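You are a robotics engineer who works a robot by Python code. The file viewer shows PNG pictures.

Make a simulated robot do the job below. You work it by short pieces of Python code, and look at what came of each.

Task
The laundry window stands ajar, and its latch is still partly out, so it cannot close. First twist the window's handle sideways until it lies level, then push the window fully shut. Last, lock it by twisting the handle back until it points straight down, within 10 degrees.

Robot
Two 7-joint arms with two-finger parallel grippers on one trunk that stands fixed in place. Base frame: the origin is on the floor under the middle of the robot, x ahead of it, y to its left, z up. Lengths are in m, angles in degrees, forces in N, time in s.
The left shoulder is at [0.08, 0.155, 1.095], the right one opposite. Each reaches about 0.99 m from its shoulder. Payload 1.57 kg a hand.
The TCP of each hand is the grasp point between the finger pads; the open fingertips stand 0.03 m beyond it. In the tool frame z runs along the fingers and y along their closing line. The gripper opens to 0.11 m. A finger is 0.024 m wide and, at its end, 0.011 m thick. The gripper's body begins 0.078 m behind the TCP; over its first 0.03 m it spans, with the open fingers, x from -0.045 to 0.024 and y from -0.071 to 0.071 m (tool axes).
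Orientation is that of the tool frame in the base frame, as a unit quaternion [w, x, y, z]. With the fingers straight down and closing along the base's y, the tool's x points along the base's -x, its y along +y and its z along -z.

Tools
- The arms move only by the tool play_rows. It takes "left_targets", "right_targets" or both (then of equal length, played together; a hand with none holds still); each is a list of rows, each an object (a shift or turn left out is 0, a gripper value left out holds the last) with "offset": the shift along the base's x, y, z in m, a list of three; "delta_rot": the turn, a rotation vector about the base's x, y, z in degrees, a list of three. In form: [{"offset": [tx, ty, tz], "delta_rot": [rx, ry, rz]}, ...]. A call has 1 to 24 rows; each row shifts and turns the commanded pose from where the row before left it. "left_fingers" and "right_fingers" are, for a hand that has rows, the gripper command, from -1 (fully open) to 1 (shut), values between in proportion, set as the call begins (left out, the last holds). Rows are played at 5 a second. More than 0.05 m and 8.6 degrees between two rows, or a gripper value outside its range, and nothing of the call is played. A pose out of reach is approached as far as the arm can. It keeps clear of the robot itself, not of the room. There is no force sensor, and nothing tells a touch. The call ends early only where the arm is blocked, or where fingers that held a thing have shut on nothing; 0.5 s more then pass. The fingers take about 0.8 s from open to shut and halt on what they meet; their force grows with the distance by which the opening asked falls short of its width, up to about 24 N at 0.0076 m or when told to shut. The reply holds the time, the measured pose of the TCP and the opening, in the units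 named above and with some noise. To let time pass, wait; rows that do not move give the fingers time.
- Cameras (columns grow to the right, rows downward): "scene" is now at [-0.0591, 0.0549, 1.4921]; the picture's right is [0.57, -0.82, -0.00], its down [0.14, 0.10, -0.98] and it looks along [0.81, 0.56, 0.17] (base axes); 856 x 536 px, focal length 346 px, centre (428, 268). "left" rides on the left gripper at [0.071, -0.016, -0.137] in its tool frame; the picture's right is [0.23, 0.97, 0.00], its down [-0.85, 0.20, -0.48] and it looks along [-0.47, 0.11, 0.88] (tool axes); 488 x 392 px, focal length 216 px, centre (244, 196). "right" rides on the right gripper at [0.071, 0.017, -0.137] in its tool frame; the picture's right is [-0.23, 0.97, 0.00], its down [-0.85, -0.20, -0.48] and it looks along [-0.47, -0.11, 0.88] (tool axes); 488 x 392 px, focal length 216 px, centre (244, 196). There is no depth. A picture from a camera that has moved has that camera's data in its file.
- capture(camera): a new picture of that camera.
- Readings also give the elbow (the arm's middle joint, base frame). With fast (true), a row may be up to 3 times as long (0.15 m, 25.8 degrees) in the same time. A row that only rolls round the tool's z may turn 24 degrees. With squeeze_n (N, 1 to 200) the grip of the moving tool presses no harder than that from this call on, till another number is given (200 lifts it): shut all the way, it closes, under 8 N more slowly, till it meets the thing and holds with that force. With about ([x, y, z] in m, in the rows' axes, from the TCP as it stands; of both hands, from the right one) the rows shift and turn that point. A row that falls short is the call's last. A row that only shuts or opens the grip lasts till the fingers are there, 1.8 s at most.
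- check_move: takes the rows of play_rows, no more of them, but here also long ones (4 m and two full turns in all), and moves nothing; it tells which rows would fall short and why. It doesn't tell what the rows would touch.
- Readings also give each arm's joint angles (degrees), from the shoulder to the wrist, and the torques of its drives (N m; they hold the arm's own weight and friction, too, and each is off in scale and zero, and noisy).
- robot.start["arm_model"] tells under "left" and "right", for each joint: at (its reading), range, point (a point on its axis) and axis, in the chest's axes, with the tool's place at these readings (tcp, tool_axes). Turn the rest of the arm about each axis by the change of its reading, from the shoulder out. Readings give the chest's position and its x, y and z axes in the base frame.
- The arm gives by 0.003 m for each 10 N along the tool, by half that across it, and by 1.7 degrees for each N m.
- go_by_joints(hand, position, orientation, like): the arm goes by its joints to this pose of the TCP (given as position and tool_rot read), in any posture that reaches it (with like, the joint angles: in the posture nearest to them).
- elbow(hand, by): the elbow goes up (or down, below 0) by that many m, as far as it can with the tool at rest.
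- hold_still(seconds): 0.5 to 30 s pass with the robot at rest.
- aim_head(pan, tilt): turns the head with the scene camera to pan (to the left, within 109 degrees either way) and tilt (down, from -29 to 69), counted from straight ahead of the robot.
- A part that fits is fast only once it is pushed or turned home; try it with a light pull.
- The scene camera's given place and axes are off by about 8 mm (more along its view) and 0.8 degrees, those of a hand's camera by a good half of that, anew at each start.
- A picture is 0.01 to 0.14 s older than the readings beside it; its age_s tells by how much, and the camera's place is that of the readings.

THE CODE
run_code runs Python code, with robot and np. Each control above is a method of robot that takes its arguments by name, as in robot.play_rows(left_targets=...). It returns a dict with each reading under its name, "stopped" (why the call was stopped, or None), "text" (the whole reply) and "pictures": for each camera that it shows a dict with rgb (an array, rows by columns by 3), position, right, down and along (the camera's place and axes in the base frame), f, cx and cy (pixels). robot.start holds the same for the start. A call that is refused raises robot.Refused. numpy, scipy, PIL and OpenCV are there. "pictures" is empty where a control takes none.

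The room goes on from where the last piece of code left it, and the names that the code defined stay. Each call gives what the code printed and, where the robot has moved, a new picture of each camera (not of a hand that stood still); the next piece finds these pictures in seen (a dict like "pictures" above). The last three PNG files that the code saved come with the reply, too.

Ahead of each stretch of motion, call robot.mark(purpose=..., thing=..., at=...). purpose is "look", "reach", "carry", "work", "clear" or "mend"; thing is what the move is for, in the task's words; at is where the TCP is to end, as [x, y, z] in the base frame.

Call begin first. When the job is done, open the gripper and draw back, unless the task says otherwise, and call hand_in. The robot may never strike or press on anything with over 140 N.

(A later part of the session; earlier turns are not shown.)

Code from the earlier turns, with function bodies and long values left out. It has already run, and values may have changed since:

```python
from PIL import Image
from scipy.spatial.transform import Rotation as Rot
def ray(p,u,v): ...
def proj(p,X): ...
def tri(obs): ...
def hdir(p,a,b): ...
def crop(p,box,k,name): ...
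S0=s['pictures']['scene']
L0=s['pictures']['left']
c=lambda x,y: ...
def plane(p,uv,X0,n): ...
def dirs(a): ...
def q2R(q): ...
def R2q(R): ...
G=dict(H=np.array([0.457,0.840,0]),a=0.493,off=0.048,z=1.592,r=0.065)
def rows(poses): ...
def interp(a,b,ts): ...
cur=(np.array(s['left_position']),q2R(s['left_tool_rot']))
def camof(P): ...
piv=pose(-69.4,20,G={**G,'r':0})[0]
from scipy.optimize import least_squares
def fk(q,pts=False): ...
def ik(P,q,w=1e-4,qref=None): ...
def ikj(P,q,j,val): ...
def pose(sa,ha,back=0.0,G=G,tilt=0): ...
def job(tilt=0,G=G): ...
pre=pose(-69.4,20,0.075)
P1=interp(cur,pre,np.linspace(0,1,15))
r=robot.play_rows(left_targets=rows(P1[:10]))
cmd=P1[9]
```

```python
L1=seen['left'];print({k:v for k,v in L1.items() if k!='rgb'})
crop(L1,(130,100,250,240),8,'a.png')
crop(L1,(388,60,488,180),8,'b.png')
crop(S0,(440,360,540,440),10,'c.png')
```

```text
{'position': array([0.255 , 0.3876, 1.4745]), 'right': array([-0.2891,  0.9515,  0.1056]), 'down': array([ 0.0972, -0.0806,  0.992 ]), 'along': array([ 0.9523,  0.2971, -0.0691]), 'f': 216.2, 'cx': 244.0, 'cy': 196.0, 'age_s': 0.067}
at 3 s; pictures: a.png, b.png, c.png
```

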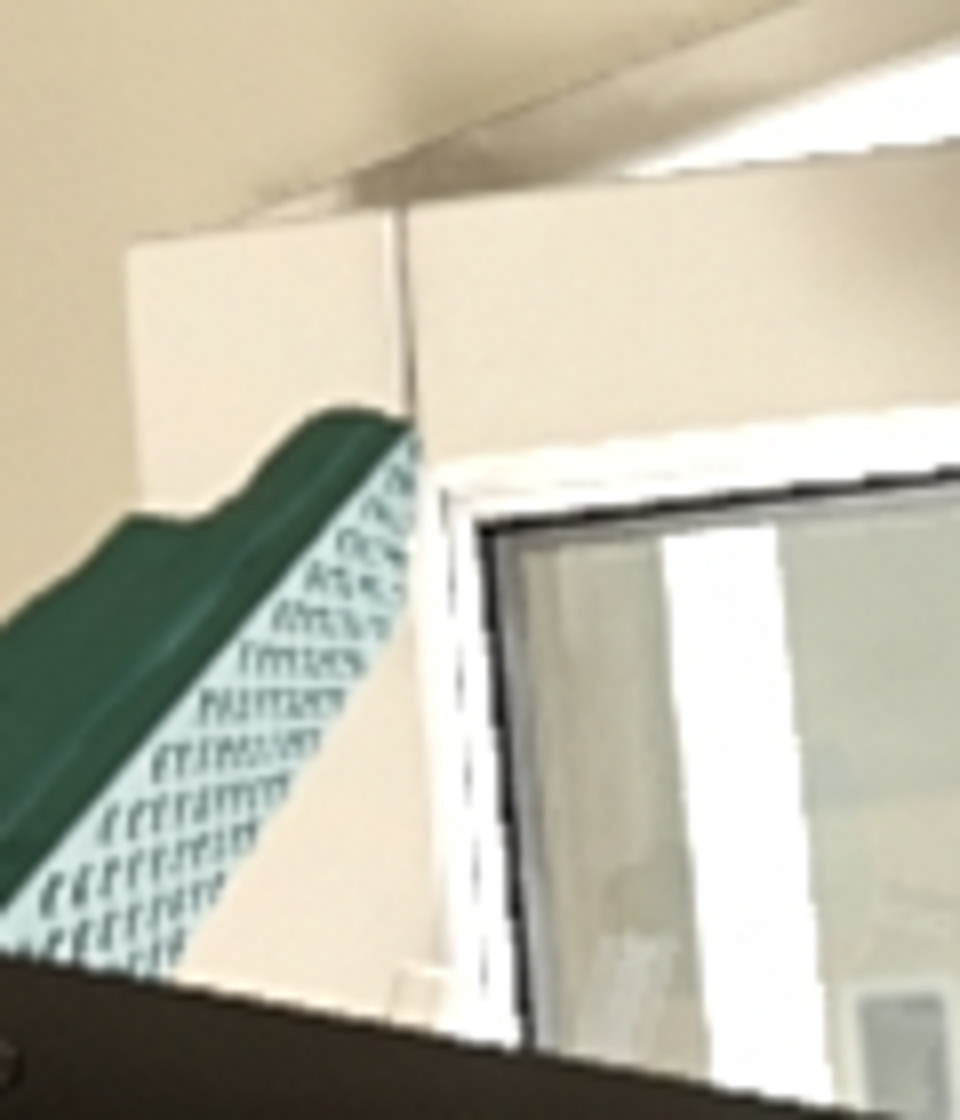

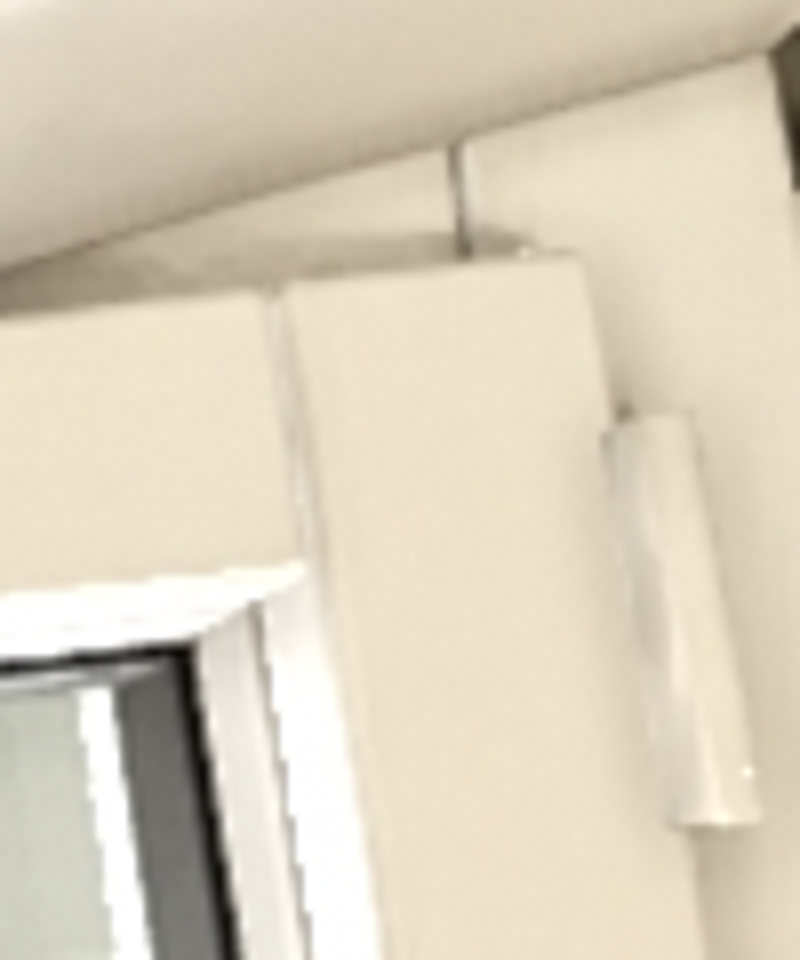

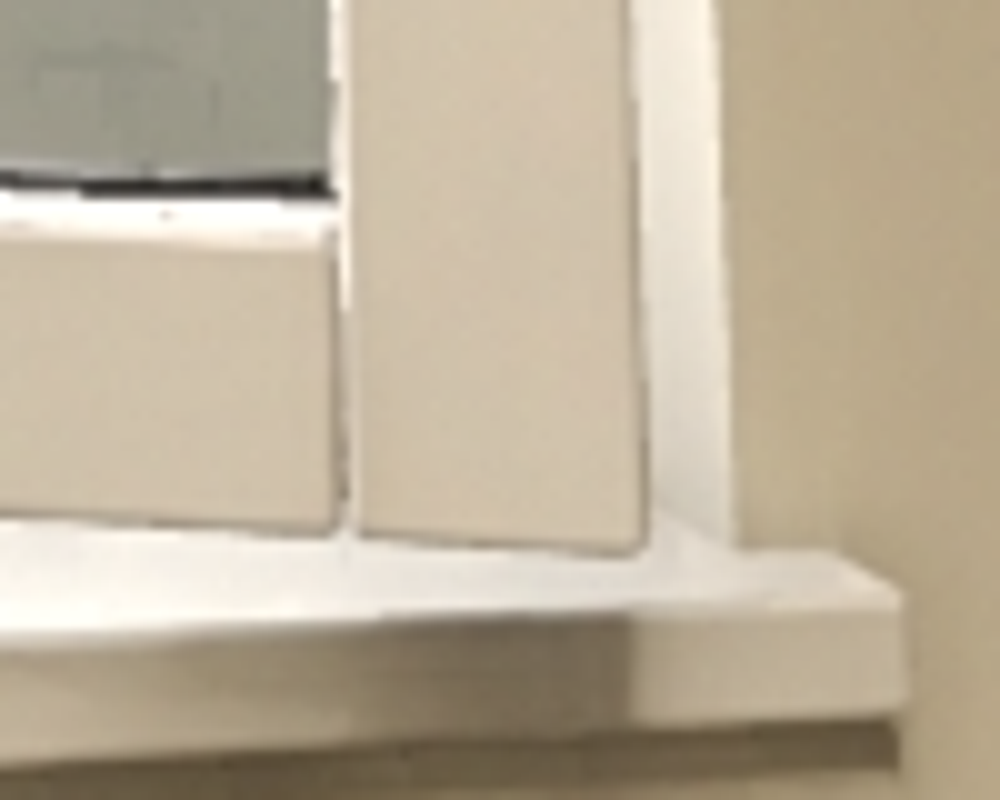

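```python
print('corner',tri([(S0,504.7,415.5),(L1,145.9,130.5)]))
print('seam',tri([(S0,474.6,413.7),(L1,179.8,125.7)]))
print('tip',tri([(S0,465,334.5),(L1,183,221.7)]))
print('sash dir',hdir(L1,(145.9,130.5),(388+583/8,60+255/8)))
print('frame dir',hdir(L1,(388,60+272/8),(388+768/8,60+52/8)))
def tri2(obs):
    A=np.zeros((2,2));b=np.zeros(2)
    for p,u,v in obs:
        d=ray(p,u,v)[:2];d/=np.linalg.norm(d);Mx=np.eye(2)-np.outer(d,d);A+=Mx;b+=Mx@p['position'][:2]
    return np.linalg.solve(A,b)
print('hinge',tri2([(S0,*c(135,330)),(L1,388+685/8,60+620/8)]))
print('seamL',tri2([(S0,*c(227,215)),(L1,388+275/8,60+290/8)]))
crop(S0,(270,150,340,240),12,'a.png')
print('label',tri([(S0,810,515),(L1,31,124)]))
```

```text
corner (array([0.6384, 0.3479, 1.3209]), [array([ 0.2745, -0.7876]), array([ 0.1549, -0.9537])])
seam (array([0.6137, 0.4027, 1.322 ]), [array([ 0.3598, -0.7998]), array([ 0.2581, -1.027 ])])
tip (array([0.5602, 0.3932, 1.4804]), [array([0.0141, 0.1654]), array([0.0453, 0.2652])])
sash dir (array([ 0.3334, -0.9428,  0.    ]), np.float64(-70.52188310144987))
frame dir (array([ 0.6988, -0.7153,  0.    ]), np.float64(-45.66698281295994))
hinge [0.4854 0.8824]
seamL [0.5332 0.853 ]
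label (array([ 1.4396, -0.2155,  0.9774]), [array([ 0.0475, -0.7061]), array([-0.0205, -0.4185])])
at 3 s; pictures: a.png
```

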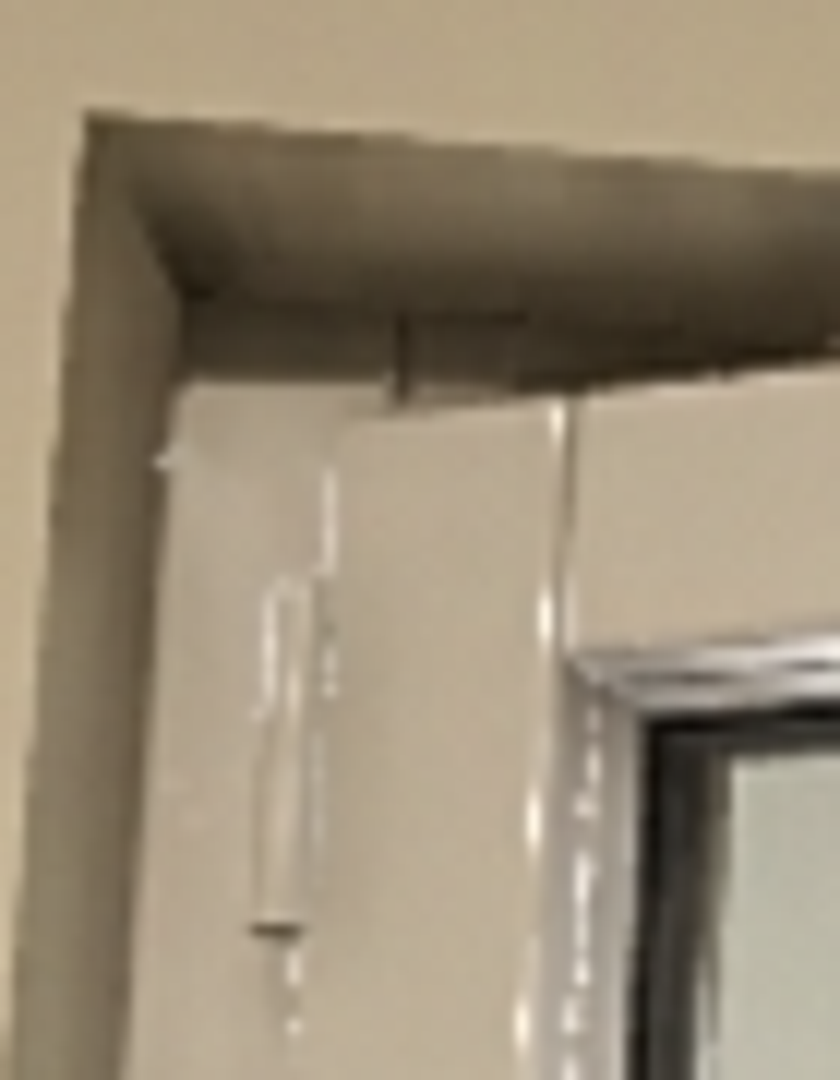

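```python
G=dict(H=np.array([0.454,0.835,0]),a=0.490,off=0.053,z=1.592,r=0.065)
pre=pose(-69.6,20,0.06,G=G)
print(pre[0],robot.check_move(left_targets=rows([cmd,pre]+job(0,G)))['text'])
robot.mark(purpose='reach',thing="window's handle",at=pose(-69.6,20,G=G)[0].tolist())
r=robot.play_rows(left_targets=rows(interp(cmd,pre,[0,.17,.35,.53,.71,.88,1])));print(r['text'])
cmd=pre;r2=r
```

```text
[0.5111 0.3572 1.5309] every row is in reach
time_s: 4.5
left_position: [0.5101, 0.3563, 1.5304]
left_tool_rot: [0.661, -0.002, 0.709, 0.246]
left_opening: 0.1101
left_joint angles: [36.5, -26.8, 12.6, 108.5, 46.0, 6.1, -68.7]
left_joint torques: [0.27, -2.5, 1.3, -8.79, 0.02, -0.94, -0.07]
left_elbow: [-0.0285, 0.1224, 1.4722]
right_position: [0.4951, -0.1551, 1.3404]
right_tool_rot: [0.0, 0.0, 1.0, -0.001]
right_opening: 0.1099
right_joint angles: [-12.4, 6.6, -1.9, 73.4, -9.0, 101.5, 8.8]
right_joint torques: [-2.18, -11.09, 1.71, -7.21, -0.01, -0.01, 0.04]
right_elbow: [0.1605, -0.1976, 1.4808]
left joints allow a turn about the tool's z of: [220.0, -270.0]
chest position: [0.0834, 0.0014, 1.0946]
chest axes: [[1.0, 0.0001, -0.0021], [-0.0001, 1.0, -0.0001], [0.0021, 0.0001, 1.0]]
head pan, tilt: [34.6, -10.1]
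at 5 s; pictures: scene, left
```

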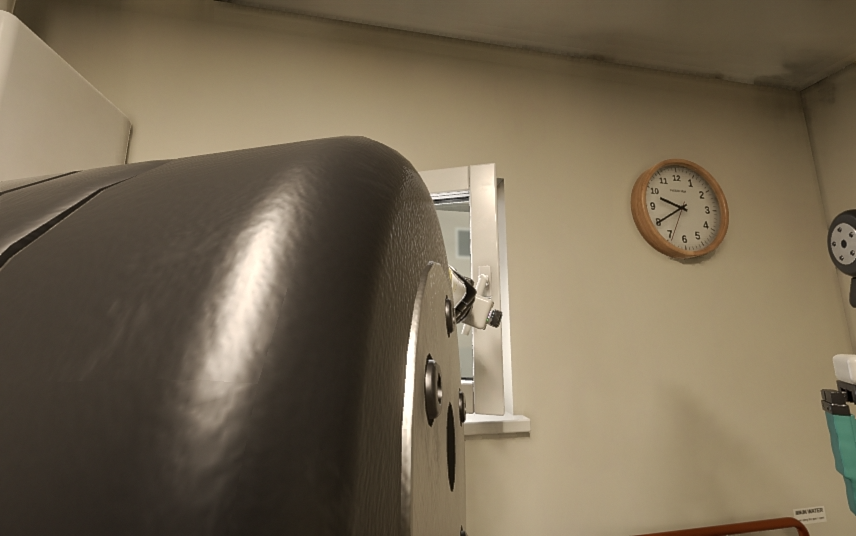

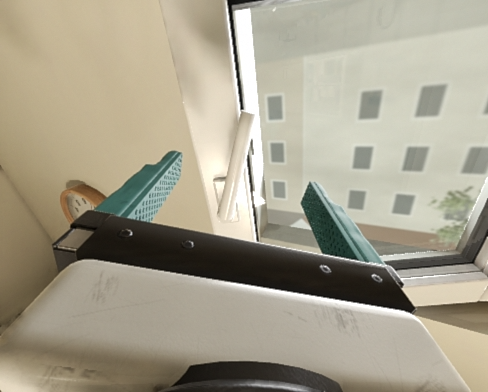

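```python
L2=seen['left'];print({k:v for k,v in L2.items() if k!='rgb'})
def avg(cam,n=6):
    ps=[robot.capture(camera=cam)['pictures'][cam] for _ in range(n)]
    p=dict(ps[0]);p['rgb']=np.mean([x['rgb'] for x in ps],0).astype(np.uint8)
    for k in('position','right','down','along'):p[k]=np.mean([x[k] for x in ps],0)
    return p
L2=avg('left',3);print({k:v for k,v in L2.items() if k!='rgb'})
crop(L2,(180,95,280,235),10,'a.png')
crop(L2,(140,0,280,100),8,'b.png')
crop(L2,(388,200,488,340),8,'c.png')
```

```text
{'position': array([0.38  , 0.3182, 1.4602]), 'right': array([-0.351 ,  0.9282,  0.1235]), 'down': array([-0.4062, -0.2698,  0.8731]), 'along': array([0.8437, 0.2562, 0.4717]), 'f': 216.2, 'cx': 244.0, 'cy': 196.0, 'age_s': 0.083}
{'position': array([0.38  , 0.3182, 1.4602]), 'right': array([-0.351 ,  0.9282,  0.1235]), 'down': array([-0.4062, -0.2698,  0.8731]), 'along': array([0.8437, 0.2562, 0.4717]), 'f': 216.2, 'cx': 244.0, 'cy': 196.0, 'age_s': 0.083}
at 5 s; pictures: a.png, b.png, c.png
```

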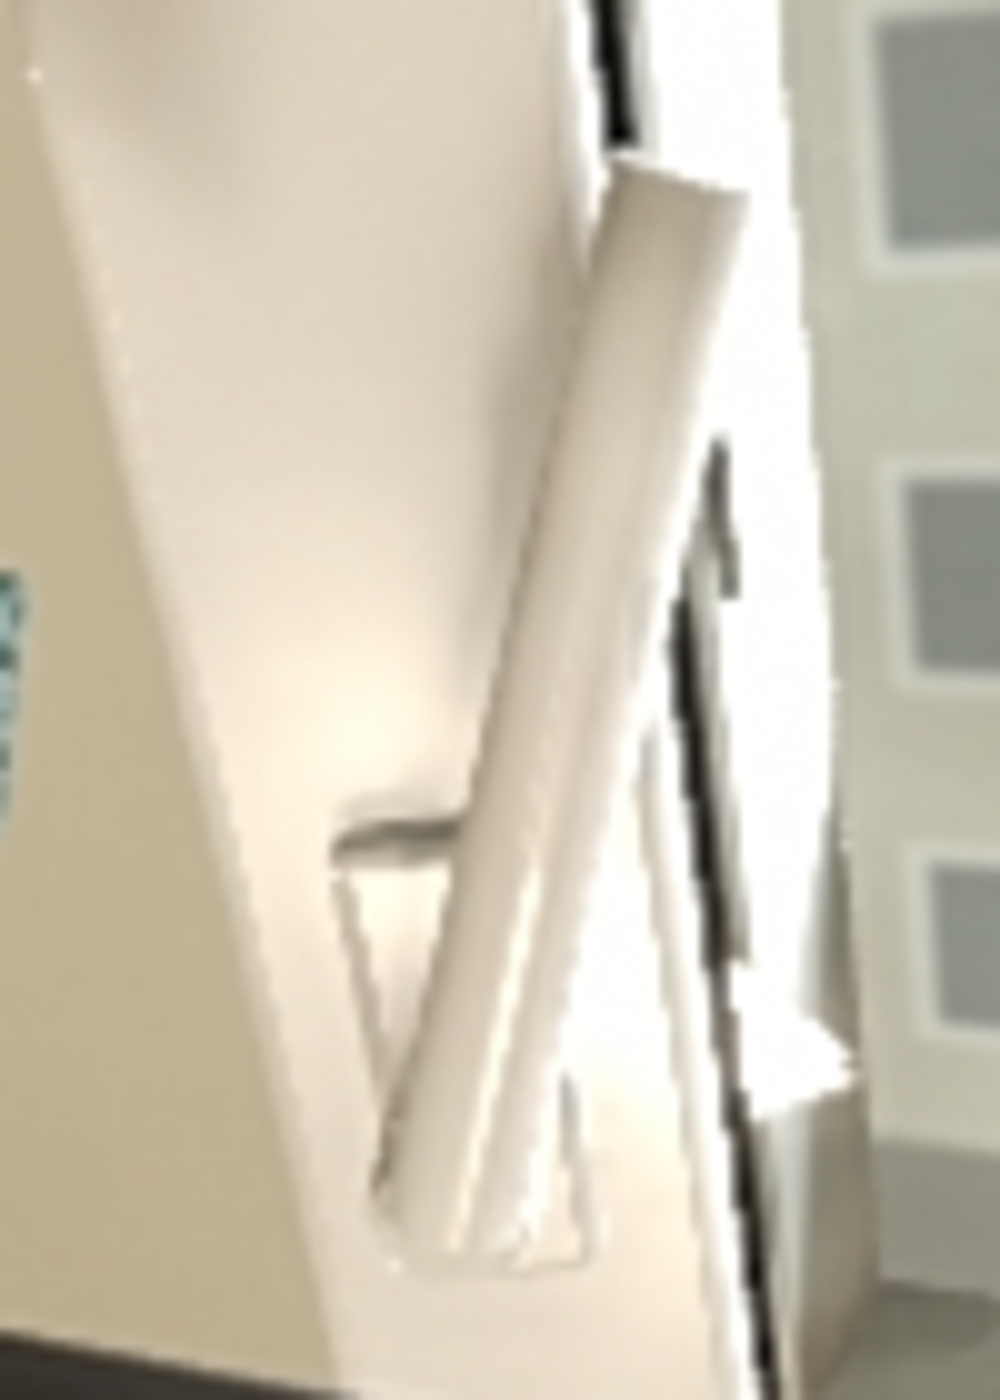

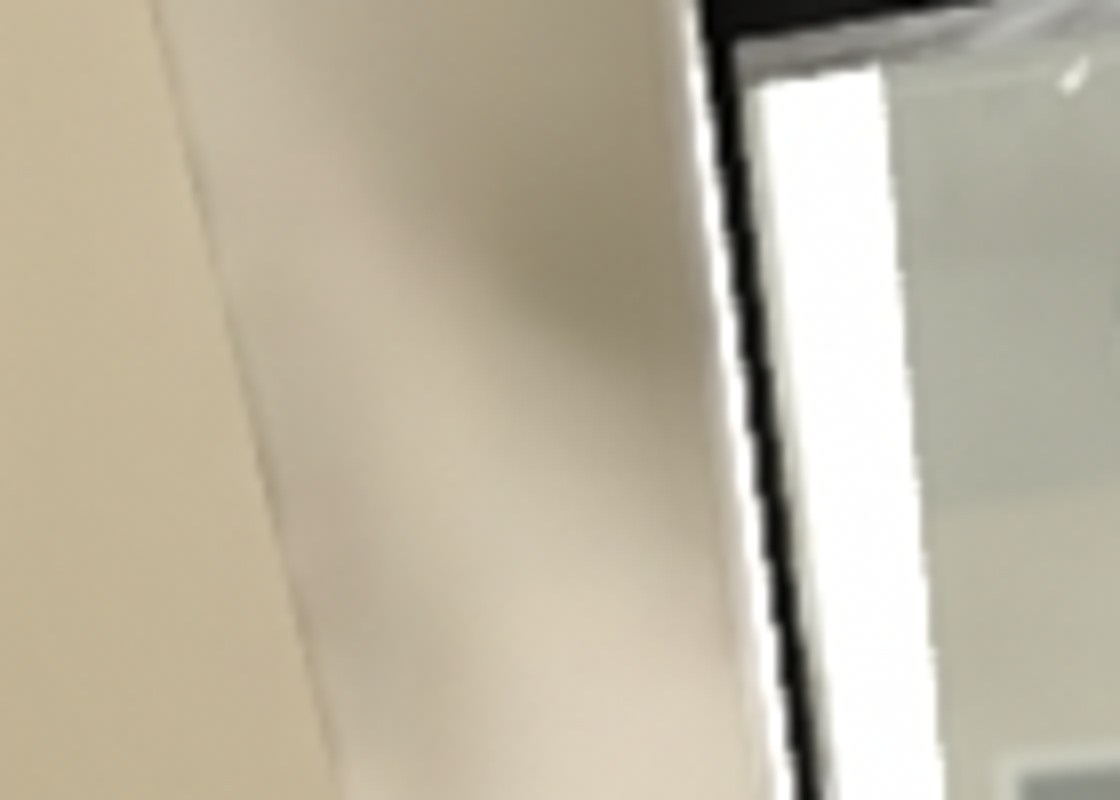

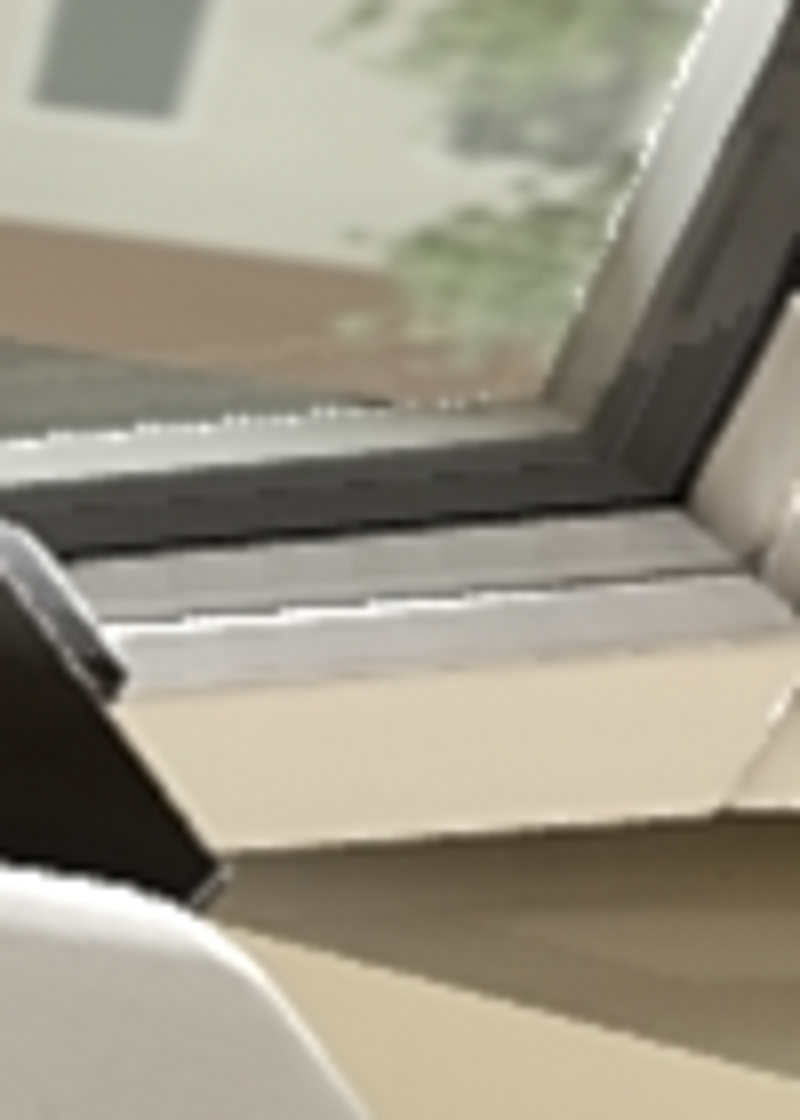

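```python
crop(L2,(150,135,340,215),7,'a.png')
names=dict(Hx=(.454,.05),Hy=(.835,.05),sa=(-69.6,5),wa=(-44.8,5),e=(0,.004),a0=(.01,.01),a1=(.07,.02),a2=(.46,.05),a3=(.52,.05),z0=(1.32,.05),z1=(1.865,.05),
 dah=(0,.002),dzh=(0,.01),off=(.053,.02),L=(.118,.03),ha=(20,10),top=(.009,.003),rw=(.014,.005),rh=(.034,.01),rt=(.009,.003),fw=(.011,.002),
 wd=(.844,.05),zr=(1.9,.05),fd=(.02,.02),zs=(1.283,.03),so=(-.42,.1),sz=(1.13,.05),sw=(.04,.005),
 **{f'S{i}':(0,.006 if i<3 else .5) for i in range(6)},**{f'C{i}':(0,.003 if i<3 else .3) for i in range(6)})
K=list(names);x0=np.array([names[k][0] for k in K],float);sg=np.array([names[k][1] for k in K])
def corr(p,v,pre):
    B=np.column_stack([p['right'],p['down'],p['along']]);e=np.array([v[pre+str(i)] for i in range(6)])
    B2=B@Rot.from_rotvec(e[3:],degrees=True).as_matrix()
    return {**p,'position':p['position']+B@e[:3],'right':B2[:,0],'down':B2[:,1],'along':B2[:,2]}
def lineres(p,X,d,uv):
    a=proj(p,X);b=proj(p,X+0.02*np.array(d));t=(b-a)/np.linalg.norm(b-a);w=np.array(uv)-a
    return [t[0]*w[1]-t[1]*w[0]]
Z=np.array([0,0,1.])
T2=(np.array(r2['left_position']),q2R(r2['left_tool_rot']))
extra=[]
def res(x,verbose=False):
    v=dict(zip(K,x));ts,ns=dirs(v['sa']);tw,nw=dirs(v['wa']);H=np.array([v['Hx'],v['Hy'],0])
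    S=corr(S0,v,'S');l0,l1,l2=[corr(p,v,'C') for p in(L0,L1,L2)]
    pt=lambda a,z,o=0:H+a*ts-(o+v['e'])*ns+z*Z
    ah=(v['a2']+v['a3'])/2+v['dah'];zh=(v['z0']+v['z1'])/2+v['dzh'];h=np.radians(v['ha']);lev=-np.cos(h)*Z-np.sin(h)*ts
    pv=pt(ah,zh,v['off']);R=[]
    def P(p,X,uv,w=1):R.append(w*(proj(p,X)-uv))
    def Ln(p,X,d,uv,w=1):R.append(w*np.array(lineres(p,X,d,uv)))
    P(S,pt(v['a3'],v['z0']),(504.7,415.5));P(l1,pt(v['a3'],v['z0']),(145.9,130.5))
    P(S,pt(v['a2'],v['z0']),(474.6,413.7));P(l1,pt(v['a2'],v['z0']),(179.8,125.7))
    P(S,pt(v['a3'],v['z1']),c(942,131));P(S,pt(v['a2'],v['z1']),c(837,143))
    P(S,pt(v['a1'],v['z1']),(270+565/12,150+397/12));P(l2,pt(v['a1'],v['z1']),(388+722/8,200+812/8))
    P(S,pt(v['a0'],v['z1']),(270+335/12,150+422/12),.5)
    P(l1,pt(v['a1'],v['z0']),(388+275/8,60+288/8));P(l1,pt(v['a0'],v['z0']),(388+583/8,60+255/8))
    R.append(np.array([(v['a1']-v['a0']-v['a3']+v['a2'])/.001]))
    Ln(S,H+1.78*Z,Z,(270+278/12,150+930/12));Ln(l1,H+1.4*Z,Z,(388+715/8,60+822/8));Ln(l1,H+1.4*Z,Z,(388+648/8,60+420/8))
    Ln(l2,pt(v['a3'],1.45),Z,(140+153/8,0));Ln(l2,pt(v['a3'],1.6),Z,(180+33.5,95+137))
    tip=pv+v['L']*lev
    P(S,tip,(465,334.3));P(l1,tip,(183.3,221.7));P(l2,tip,(248.2,112.7))
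    P(S,pv-v['top']*lev,(485,274.3),.7);P(l2,pv-v['top']*lev-.004*ns,(224.7,221),.4)
    Ln(l2,pv,lev,(180+49.5,95+100));Ln(S,pv,lev,(440+38.7,240+52))
    P(S,pt(ah+v['rw'],zh+v['rh'],v['rt']),(491.2,265.7));P(S,pt(ah-v['rw'],zh+v['rh'],v['rt']),(479.2,266));P(S,pt(ah+v['rw'],zh-v['rh'],v['rt']),(492.2,297.3))
    P(l2,pt(ah+v['rw'],zh-v['rh'],v['rt']),(213.6,182));P(l2,pt(ah-v['rw'],zh+v['rh'],v['rt']),(239.3,221.3))
    # wall
    Wp=v['wd']*nw
    Ln(S,Wp-.29*tw+v['zr']*Z,tw,(270+85/12,150+110/12));Ln(S,Wp+.29*tw+v['zr']*Z,tw,c(977,194))
    Ln(l2,Wp-.2*tw+v['zr']*Z,tw,(388+230/8,200+918/8));Ln(l2,Wp-.2*tw+v['zr']*Z,tw,(488,200+1080/8))
    F=H+v['fd']*nw
    Ln(l1,F+v['zs']*Z,tw,(388,60+272/8));Ln(l1,F+v['zs']*Z,tw,(388+768/8,60+52/8))
    Ln(S,F+v['zr']*Z,tw,(270+185/12,150+295/12));Ln(S,Wp+.29*tw+v['zs']*Z,tw,(440+78,360+55))
    for sgn,a,b in((-1,(155.5,517),(419.8,197.5)),(1,(200.5,513.7),(377,215.5))):
        X=Wp-.008*nw+(v['so']+sgn*v['sw'])*tw+v['sz']*Z;P(S,X,a,.7);P(l0,X,b,.7)
    for t,uv in(((1,-1),(181.7,152.5)),((1,1),(310.7,180.5)),((-1,1),(301.7,202))):
        P(l2,T2[0]+T2[1].apply([t[0]*v['fw'],t[1]*.055,.03]),uv,.5)
    for f in extra:f(v,P,Ln)
    if verbose:print([np.round(a,1).tolist() for a in R])
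    return np.r_[np.concatenate(R)/.5,(x-x0)/sg]
def fit():
    o=least_squares(res,x0,x_scale=sg);res(o.x,True);sd=np.sqrt(np.diag(np.linalg.inv(o.jac.T@o.jac)))
    print(', '.join(f'{k}={a:.4f}±{b:.4f}' for k,a,b in zip(K,o.x,sd)),o.cost);return dict(zip(K,o.x))
v=fit()
G=dict(H=np.array([v['Hx'],v['Hy'],0]),a=(v['a2']+v['a3'])/2+v['dah'],off=v['off']+v['e'],z=(v['z0']+v['z1'])/2+v['dzh'],r=0.065)
print(G,pose(v['sa'],v['ha'],G={**G,'r':0})[0],pose(v['sa'],v['ha'],G=G)[0])
```

```text
[[-0.3, 0.1], [-0.4, -0.2], [0.1, 0.1], [-0.2, 0.4], [-0.0, -0.1], [0.1, -0.1], [0.5, 0.0], [0.1, -0.1], [-0.1, 0.1], [-0.2, 0.3], [0.3, -0.3], [-0.3], [0.4], [-0.0], [-0.1], [0.1], [0.3], [0.5, 0.0], [0.4, 0.7], [-0.0, -0.5], [-0.0, 0.8], [-0.4, 1.1], [-0.4], [0.7], [-0.4, 0.1], [-0.0, 0.2], [-0.5, -1.4], [-0.5, -0.8], [0.2, 0.2], [-0.0], [-0.1], [0.3], [-0.1], [0.0], [-0.0], [0.0], [0.0], [0.1, 0.3], [0.0, -0.1], [-0.2, -0.2], [-0.0, 0.4], [0.6, -0.2], [-0.5, 0.1], [-0.4, -0.2]]
Hx=0.4587±0.0024, Hy=0.8290±0.0048, sa=-69.8043±0.1818, wa=-44.4823±0.3829, e=-0.0006±0.0033, a0=0.0055±0.0032, a1=0.0650±0.0032, a2=0.4622±0.0039, a3=0.5219±0.0040, z0=1.3207±0.0012, z1=1.8675±0.0021, dah=0.0005±0.0005, dzh=0.0002±0.0009, off=0.0454±0.0022, L=0.1189±0.0010, ha=19.5978±0.2541, top=0.0071±0.0013, rw=0.0124±0.0004, rh=0.0324±0.0004, rt=0.0116±0.0018, fw=0.0109±0.0006, wd=0.8503±0.0029, zr=1.9074±0.0026, fd=0.0263±0.0059, zs=1.2804±0.0020, so=-0.4193±0.0062, sz=1.1245±0.0027, sw=0.0401±0.0007, S0=0.0086±0.0028, S1=-0.0038±0.0027, S2=-0.0030±0.0028, S3=-0.1477±0.2011, S4=0.0010±0.1921, S5=-0.0512±0.0791, C0=-0.0020±0.0007, C1=-0.0022±0.0008, C2=-0.0084±0.0010, C3=-0.3762±0.1502, C4=-0.2462±0.1399, C5=-0.3955±0.0800 29.400898021931233
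{'H': array([0.4587, 0.829 , 0.    ]), 'a': np.float64(0.4925344636128338), 'off': np.float64(0.044848409456722), 'z': np.float64(1.5943514055939187), 'r': 0.065} [0.5866 0.3512 1.5944] [0.5791 0.3717 1.5331]
at 5 s; pictures: a.png
```

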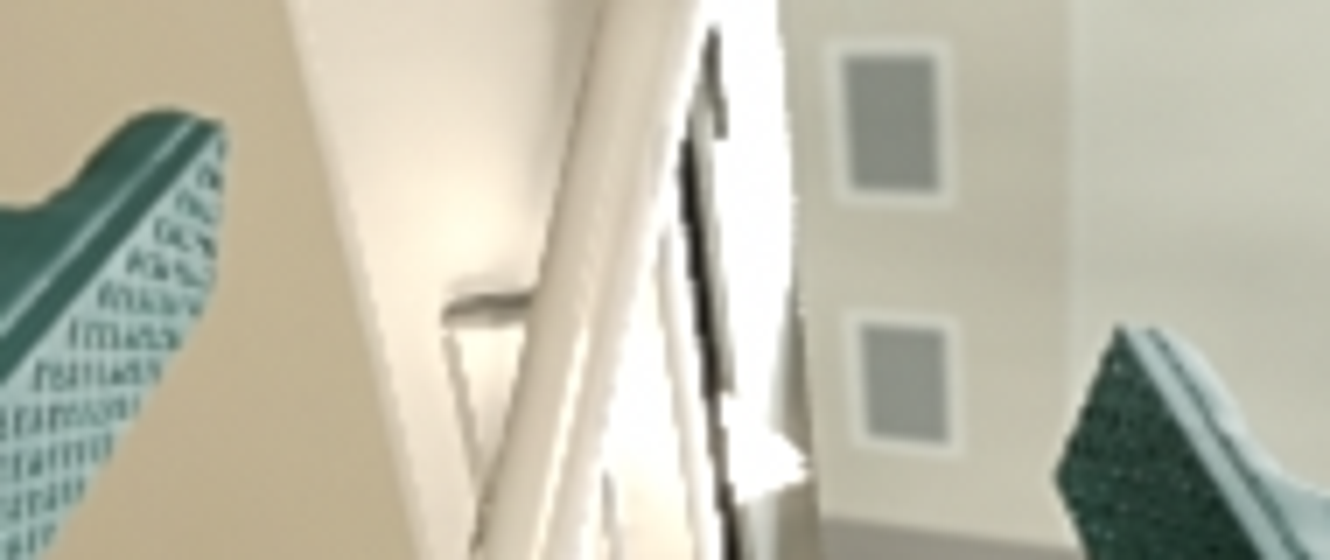

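```python
def mkG(v,r=0.065): return dict(H=np.array([v['Hx'],v['Hy'],0]),a=(v['a2']+v['a3'])/2+v['dah'],off=v['off']+v['e'],z=(v['z0']+v['z1'])/2+v['dzh'],r=r)
T2o=T2
for dz in (0.004,0.008):
    T2=(T2o[0]+T2o[1].apply([0,0,dz]),T2o[1]);vv=fit();g=mkG(vv);print('>>',dz,pose(vv['sa'],vv['ha'],G={**g,'r':0})[0],pose(vv['sa'],vv['ha'],G=g)[0],pose(vv['wa'],90,G=g)[0])
T2=T2o
print(pose(v['wa'],90,G=G)[0])
print(cmd[0],R2q(cmd[1]),r2['left_position'],fk(r2['left_joint angles'])[0])
```

```text
[[-0.4, 0.1], [-0.4, -0.3], [0.1, 0.1], [-0.2, 0.4], [-0.0, -0.1], [0.2, -0.1], [0.6, -0.0], [0.1, -0.2], [-0.1, 0.1], [-0.2, 0.3], [0.3, -0.3], [-0.3], [0.3], [-0.0], [-0.1], [0.1], [0.3], [0.5, 0.0], [0.3, 1.0], [0.0, -0.6], [-0.1, 0.8], [-0.4, 1.1], [-0.4], [0.7], [-0.5, 0.1], [-0.0, 0.3], [-0.5, -1.5], [-0.5, -0.8], [0.2, 0.2], [-0.0], [-0.1], [0.3], [-0.1], [-0.0], [-0.1], [-0.1], [0.1], [0.0, 0.4], [-0.0, -0.0], [-0.2, -0.2], [0.0, 0.5], [1.1, -0.1], [-0.8, -0.0], [-0.7, -0.3]]
Hx=0.4595±0.0024, Hy=0.8297±0.0048, sa=-69.7547±0.1819, wa=-44.3677±0.3836, e=-0.0004±0.0033, a0=0.0058±0.0032, a1=0.0653±0.0032, a2=0.4624±0.0039, a3=0.5222±0.0040, z0=1.3192±0.0012, z1=1.8663±0.0021, dah=0.0005±0.0005, dzh=0.0005±0.0009, off=0.0456±0.0022, L=0.1189±0.0010, ha=19.5520±0.2536, top=0.0071±0.0013, rw=0.0124±0.0004, rh=0.0324±0.0004, rt=0.0117±0.0018, fw=0.0110±0.0006, wd=0.8512±0.0029, zr=1.9060±0.0026, fd=0.0267±0.0059, zs=1.2787±0.0020, so=-0.4182±0.0062, sz=1.1228±0.0027, sw=0.0401±0.0007, S0=0.0095±0.0028, S1=-0.0040±0.0027, S2=-0.0026±0.0028, S3=-0.2585±0.2013, S4=-0.0546±0.1919, S5=-0.0331±0.0790, C0=-0.0024±0.0007, C1=-0.0041±0.0008, C2=-0.0074±0.0010, C3=-0.4576±0.1505, C4=-0.1880±0.1393, C5=-0.3961±0.0798 35.33921234907565
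>> 0.004 [0.5876 0.3516 1.5932] [0.5801 0.3721 1.532 ] [0.7337 0.4982 1.5932]
[[-0.4, 0.1], [-0.3, -0.3], [0.1, 0.1], [-0.2, 0.4], [-0.0, -0.1], [0.2, -0.1], [0.6, -0.1], [0.1, -0.2], [-0.1, 0.1], [-0.2, 0.3], [0.3, -0.3], [-0.3], [0.3], [-0.1], [-0.0], [0.1], [0.2], [0.6, 0.0], [0.3, 1.3], [0.0, -0.8], [-0.1, 0.9], [-0.4, 1.2], [-0.4], [0.7], [-0.5, 0.1], [-0.0, 0.3], [-0.5, -1.5], [-0.6, -0.9], [0.2, 0.2], [0.0], [-0.1], [0.2], [-0.0], [-0.1], [-0.1], [-0.2], [0.2], [-0.0, 0.4], [-0.0, 0.1], [-0.2, -0.1], [0.0, 0.5], [1.7, -0.1], [-1.1, -0.1], [-1.0, -0.4]]
Hx=0.4602±0.0024, Hy=0.8304±0.0048, sa=-69.7064±0.1820, wa=-44.2573±0.3844, e=-0.0003±0.0033, a0=0.0061±0.0032, a1=0.0655±0.0032, a2=0.4628±0.0039, a3=0.5225±0.0040, z0=1.3177±0.0012, z1=1.8652±0.0021, dah=0.0005±0.0005, dzh=0.0007±0.0009, off=0.0459±0.0022, L=0.1190±0.0010, ha=19.5055±0.2530, top=0.0070±0.0013, rw=0.0124±0.0004, rh=0.0323±0.0004, rt=0.0117±0.0018, fw=0.0112±0.0006, wd=0.8521±0.0029, zr=1.9047±0.0026, fd=0.0270±0.0059, zs=1.2769±0.0020, so=-0.4172±0.0062, sz=1.1210±0.0026, sw=0.0402±0.0007, S0=0.0103±0.0028, S1=-0.0041±0.0027, S2=-0.0024±0.0028, S3=-0.3654±0.2014, S4=-0.1096±0.1917, S5=-0.0155±0.0790, C0=-0.0028±0.0007, C1=-0.0060±0.0008, C2=-0.0064±0.0010, C3=-0.5358±0.1508, C4=-0.1299±0.1387, C5=-0.3962±0.0797 44.53898505490986
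>> 0.008 [0.5885 0.3521 1.5921] [0.581  0.3724 1.5309] [0.7351 0.499  1.5921]
[0.7323 0.4974 1.5944]
[0.5111 0.3572 1.5309] [np.float64(0.6636147804895429), np.float64(-0.0024682632864631722), np.float64(0.7071024732500577), np.float64(0.2441626980433658)] [0.5101, 0.3563, 1.5304] [0.5069 0.3573 1.5333]
at 5 s; pictures: none, as the robot has not moved
```

```python
G=mkG(v,0.075);SA=v['sa'];WA=v['wa'];HA=v['ha'];BK=0.007
gp=pose(SA,HA,BK,G=G)
def rest(G):
    return [pose(SA,h,BK,G=G) for h in (43,66,90)]+[pose(a,90,BK,G=G) for a in (-61,-53,WA+1)]+[pose(WA+1,h,BK,G=G) for h in (67,45,22,0)]+[pose(WA,0,0.11,G=G)]
t=robot.check_move(left_targets=rows([cmd,gp]+rest(G)))['text'];print(t)
if t.startswith('every'):
    robot.mark(purpose='reach',thing="window's handle",at=gp[0].tolist())
    r=robot.play_rows(left_targets=rows(interp(cmd,gp,[0,.3,.6,.85,1])),left_fingers=0.1);print(r['text'])
    cmd=gp;r3=r
```

```text
every row is in reach
time_s: 5.9
left_position: [0.5709, 0.3698, 1.5239]
left_tool_rot: [0.665, -0.005, 0.707, 0.243]
left_opening: 0.0494
left_joint angles: [34.6, -17.9, 14.5, 103.6, 45.0, 0.5, -68.7]
left_joint torques: [-0.44, -6.07, 1.48, -8.64, 0.0, -1.05, -0.03]
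left_elbow: [0.0137, 0.1598, 1.4817]
right_position: [0.4948, -0.155, 1.3406]
right_tool_rot: [0.0, 0.0, 1.0, -0.002]
right_opening: 0.1099
right_joint angles: [-12.4, 6.6, -1.9, 73.4, -9.0, 101.5, 8.8]
right_joint torques: [-1.99, -10.44, 1.54, -7.6, 0.07, 0.02, -0.01]
right_elbow: [0.1609, -0.1984, 1.4791]
left joints allow a turn about the tool's z of: [310.0, -360.0]
chest position: [0.0834, 0.0014, 1.0946]
chest axes: [[1.0, 0.0, -0.0021], [0.0, 1.0, -0.0001], [0.0021, 0.0001, 1.0]]
head pan, tilt: [34.6, -10.1]
at 6 s; pictures: scene, left
```

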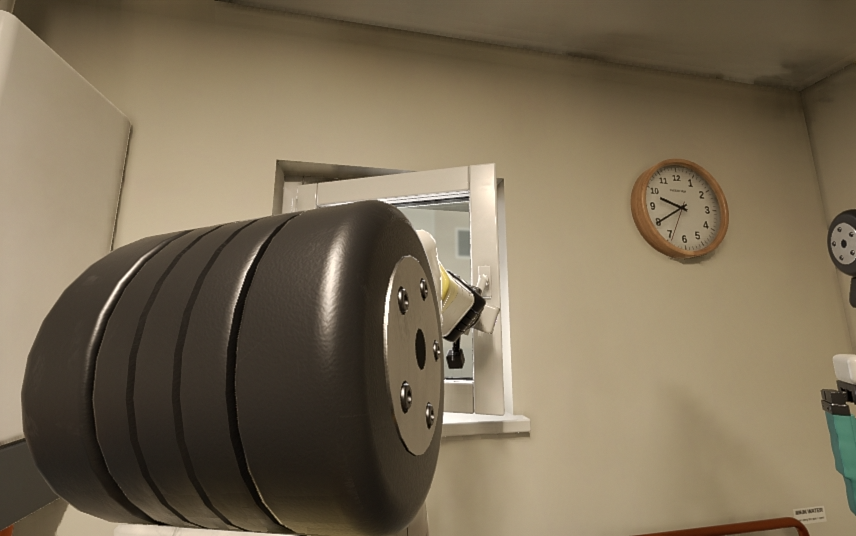

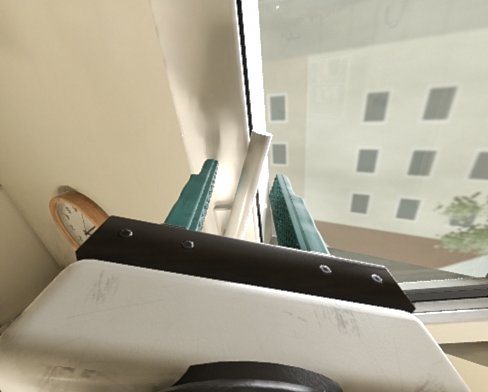

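```python
from PIL import ImageDraw
L3=seen['left']
def overlay(p,pre,sa,ha,box,k,name,T=None):
    pc=corr(p,v,pre);im=Image.fromarray(p['rgb']).crop(box);im=im.resize((im.width*k,im.height*k),Image.BICUBIC);d=ImageDraw.Draw(im)
    def dot(X,col):
        if (X-pc['position'])@pc['along']<0.02:return
        u=(proj(pc,X)-box[:2])*k;d.ellipse([u[0]-3,u[1]-3,u[0]+3,u[1]+3],fill=col)
    g=mkG(v)
    for rr in np.linspace(0,v['L'],7):dot(pose(sa,ha,G={**g,'r':rr})[0],'red')
    ts,ns=dirs(sa)
    for z in np.linspace(v['z0'],v['z1'],15):
        for a in('a3','a2','a1','a0'):dot(g['H']+v[a]*ts-v['e']*ns+z*Z,'blue')
    for a in(-1,1):
        for b in(-1,1):dot(g['H']+(g['a']+a*v['rw'])*ts-(v['e']+v['rt'])*ns+(g['z']+b*v['rh'])*Z,'green')
    if T is not None:dot(np.array(T),'yellow')
    im.save(name)
overlay(L3,'C',SA,HA,(160,110,320,260),7,'a.png',r3['left_position'])
```

```text
at 6 s; pictures: a.png
```

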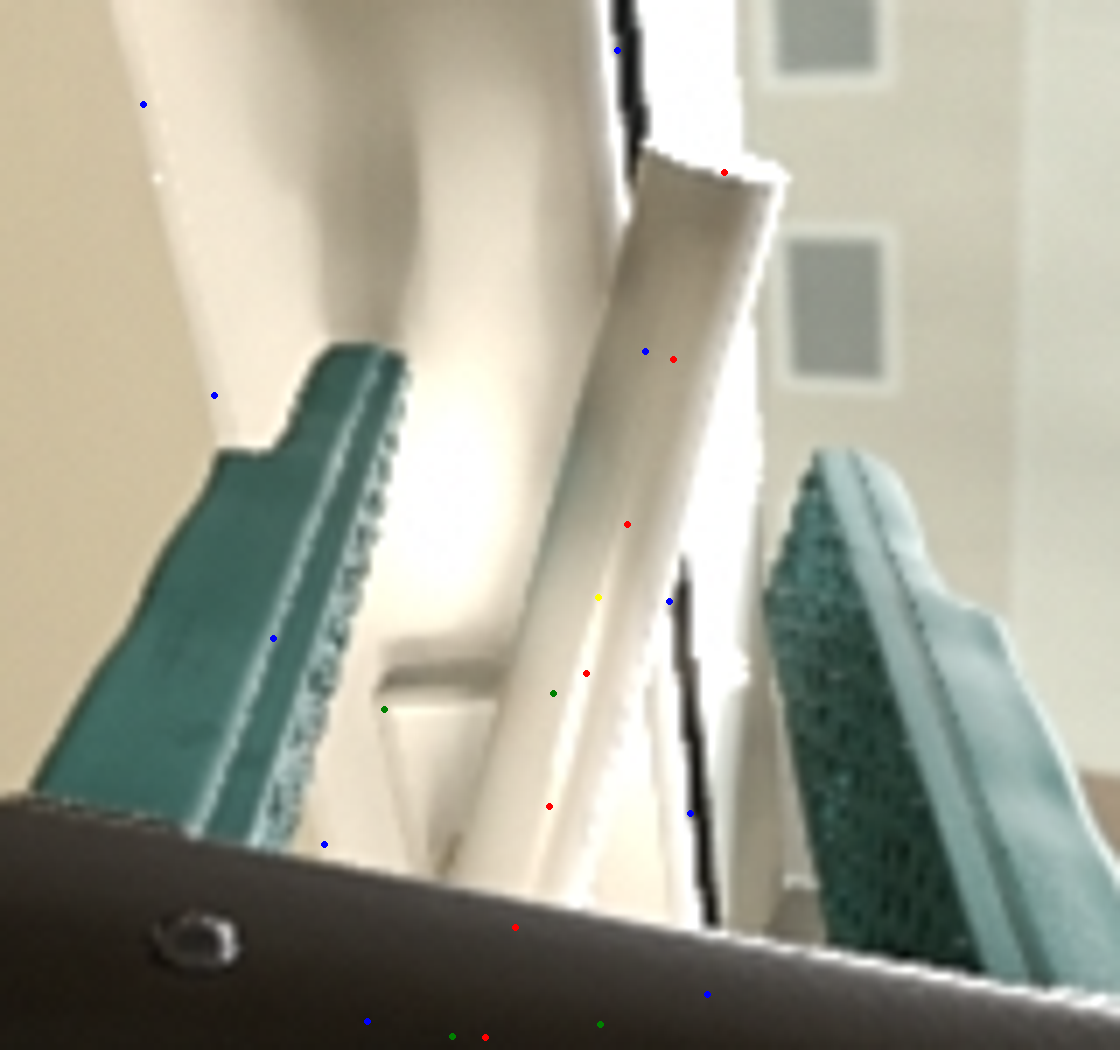

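```python
robot.mark(purpose='reach',thing="window's handle",at=gp[0].tolist())
r=robot.play_rows(left_targets=[{}],left_fingers=1);print(r['text']);r4=r;L4=r['pictures'].get('left')
def ease(n):
    w=np.ones(n);w[0]=w[-1]=.5
    return np.r_[0,np.cumsum(w)/w.sum()]
if 0.008<r['left_opening']<0.025:
    path=[pose(SA,HA+(90-HA)*t,BK,G=G) for t in ease(12)]
    t=robot.check_move(left_targets=rows(path+rest(G)[3:]))['text'];print(t)
    if t.startswith('every'):
        robot.mark(purpose='work',thing="twist the window's handle level",at=path[-1][0].tolist())
        r=robot.play_rows(left_targets=rows(path));print(r['text']);r5=r
        cmd=path[-1];print(cmd[0],np.round(R2q(cmd[1]),3))
```

```text
time_s: 6.8
left_position: [0.5693, 0.3724, 1.5254]
left_tool_rot: [0.665, -0.003, 0.707, 0.243]
left_opening: 0.0168
left_joint angles: [33.8, -17.9, 13.7, 103.6, 44.8, 0.6, -68.9]
left_joint torques: [-0.24, -4.12, 3.52, -7.54, 0.06, -0.22, 0.06]
left_elbow: [0.0136, 0.1614, 1.4845]
right_position: [0.4949, -0.1547, 1.3405]
right_tool_rot: [0.0, 0.0, 1.0, -0.002]
right_opening: 0.1099
right_joint angles: [-12.4, 6.6, -1.9, 73.4, -9.0, 101.5, 8.8]
right_joint torques: [-1.96, -10.28, 1.53, -7.63, 0.05, 0.0, 0.01]
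right_elbow: [0.1624, -0.1995, 1.4761]
left joints allow a turn about the tool's z of: [310.0, -360.0]
chest position: [0.0832, 0.0016, 1.0946]
chest axes: [[1.0, 0.0001, -0.0019], [-0.0001, 1.0, -0.0003], [0.0019, 0.0003, 1.0]]
head pan, tilt: [34.6, -10.1]
every row is in reach
time_s: 9.7
left_position: [0.5531, 0.4208, 1.5921]
left_tool_rot: [0.406, 0.403, 0.585, 0.575]
left_opening: 0.017
left_joint angles: [25.3, -14.7, 2.2, 88.4, 13.1, 13.8, -110.0]
left_joint torques: [-0.32, -14.2, 2.36, -15.93, -0.07, -4.56, -0.53]
left_elbow: [0.023, 0.1905, 1.485]
right_position: [0.4952, -0.1545, 1.3405]
right_tool_rot: [0.0, 0.0, 1.0, -0.002]
right_opening: 0.1099
right_joint angles: [-12.4, 6.5, -1.9, 73.5, -9.0, 101.5, 8.8]
right_joint torques: [-2.09, -11.07, 1.67, -7.06, 0.06, -0.01, 0.01]
right_elbow: [0.1603, -0.2005, 1.4774]
left joints allow a turn about the tool's z of: [120.0, -330.0]
chest position: [0.0839, 0.0014, 1.0944]
chest axes: [[1.0, 0.0, -0.0028], [0.0, 1.0, -0.0005], [0.0028, 0.0005, 1.0]]
head pan, tilt: [34.6, -10.1]
[0.5542 0.4192 1.5944] [0.405 0.405 0.58  0.58 ]
at 10 s; pictures: scene, left
```

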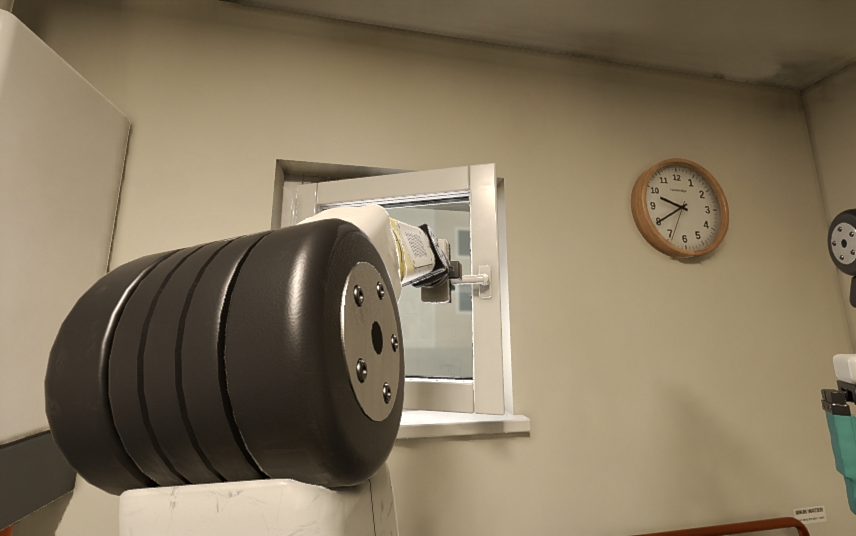

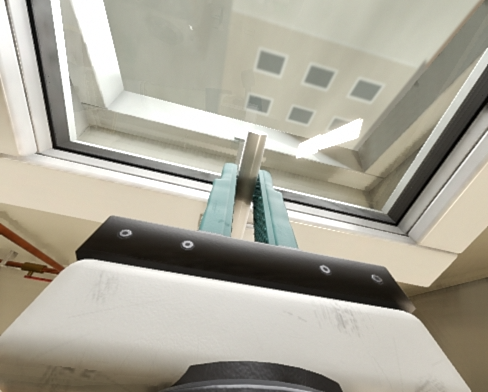

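```python
L5=seen['left'];S5=seen['scene']
overlay(S5,'S',SA,90,(420,245,520,315),12,'a.png')
overlay(L5,'C',SA,90,(0,100,488,330),3,'b.png',r5['left_position'])
crop(S5,(420,245,520,315),12,'c.png')
```

```text
at 10 s; pictures: a.png, b.png, c.png
```

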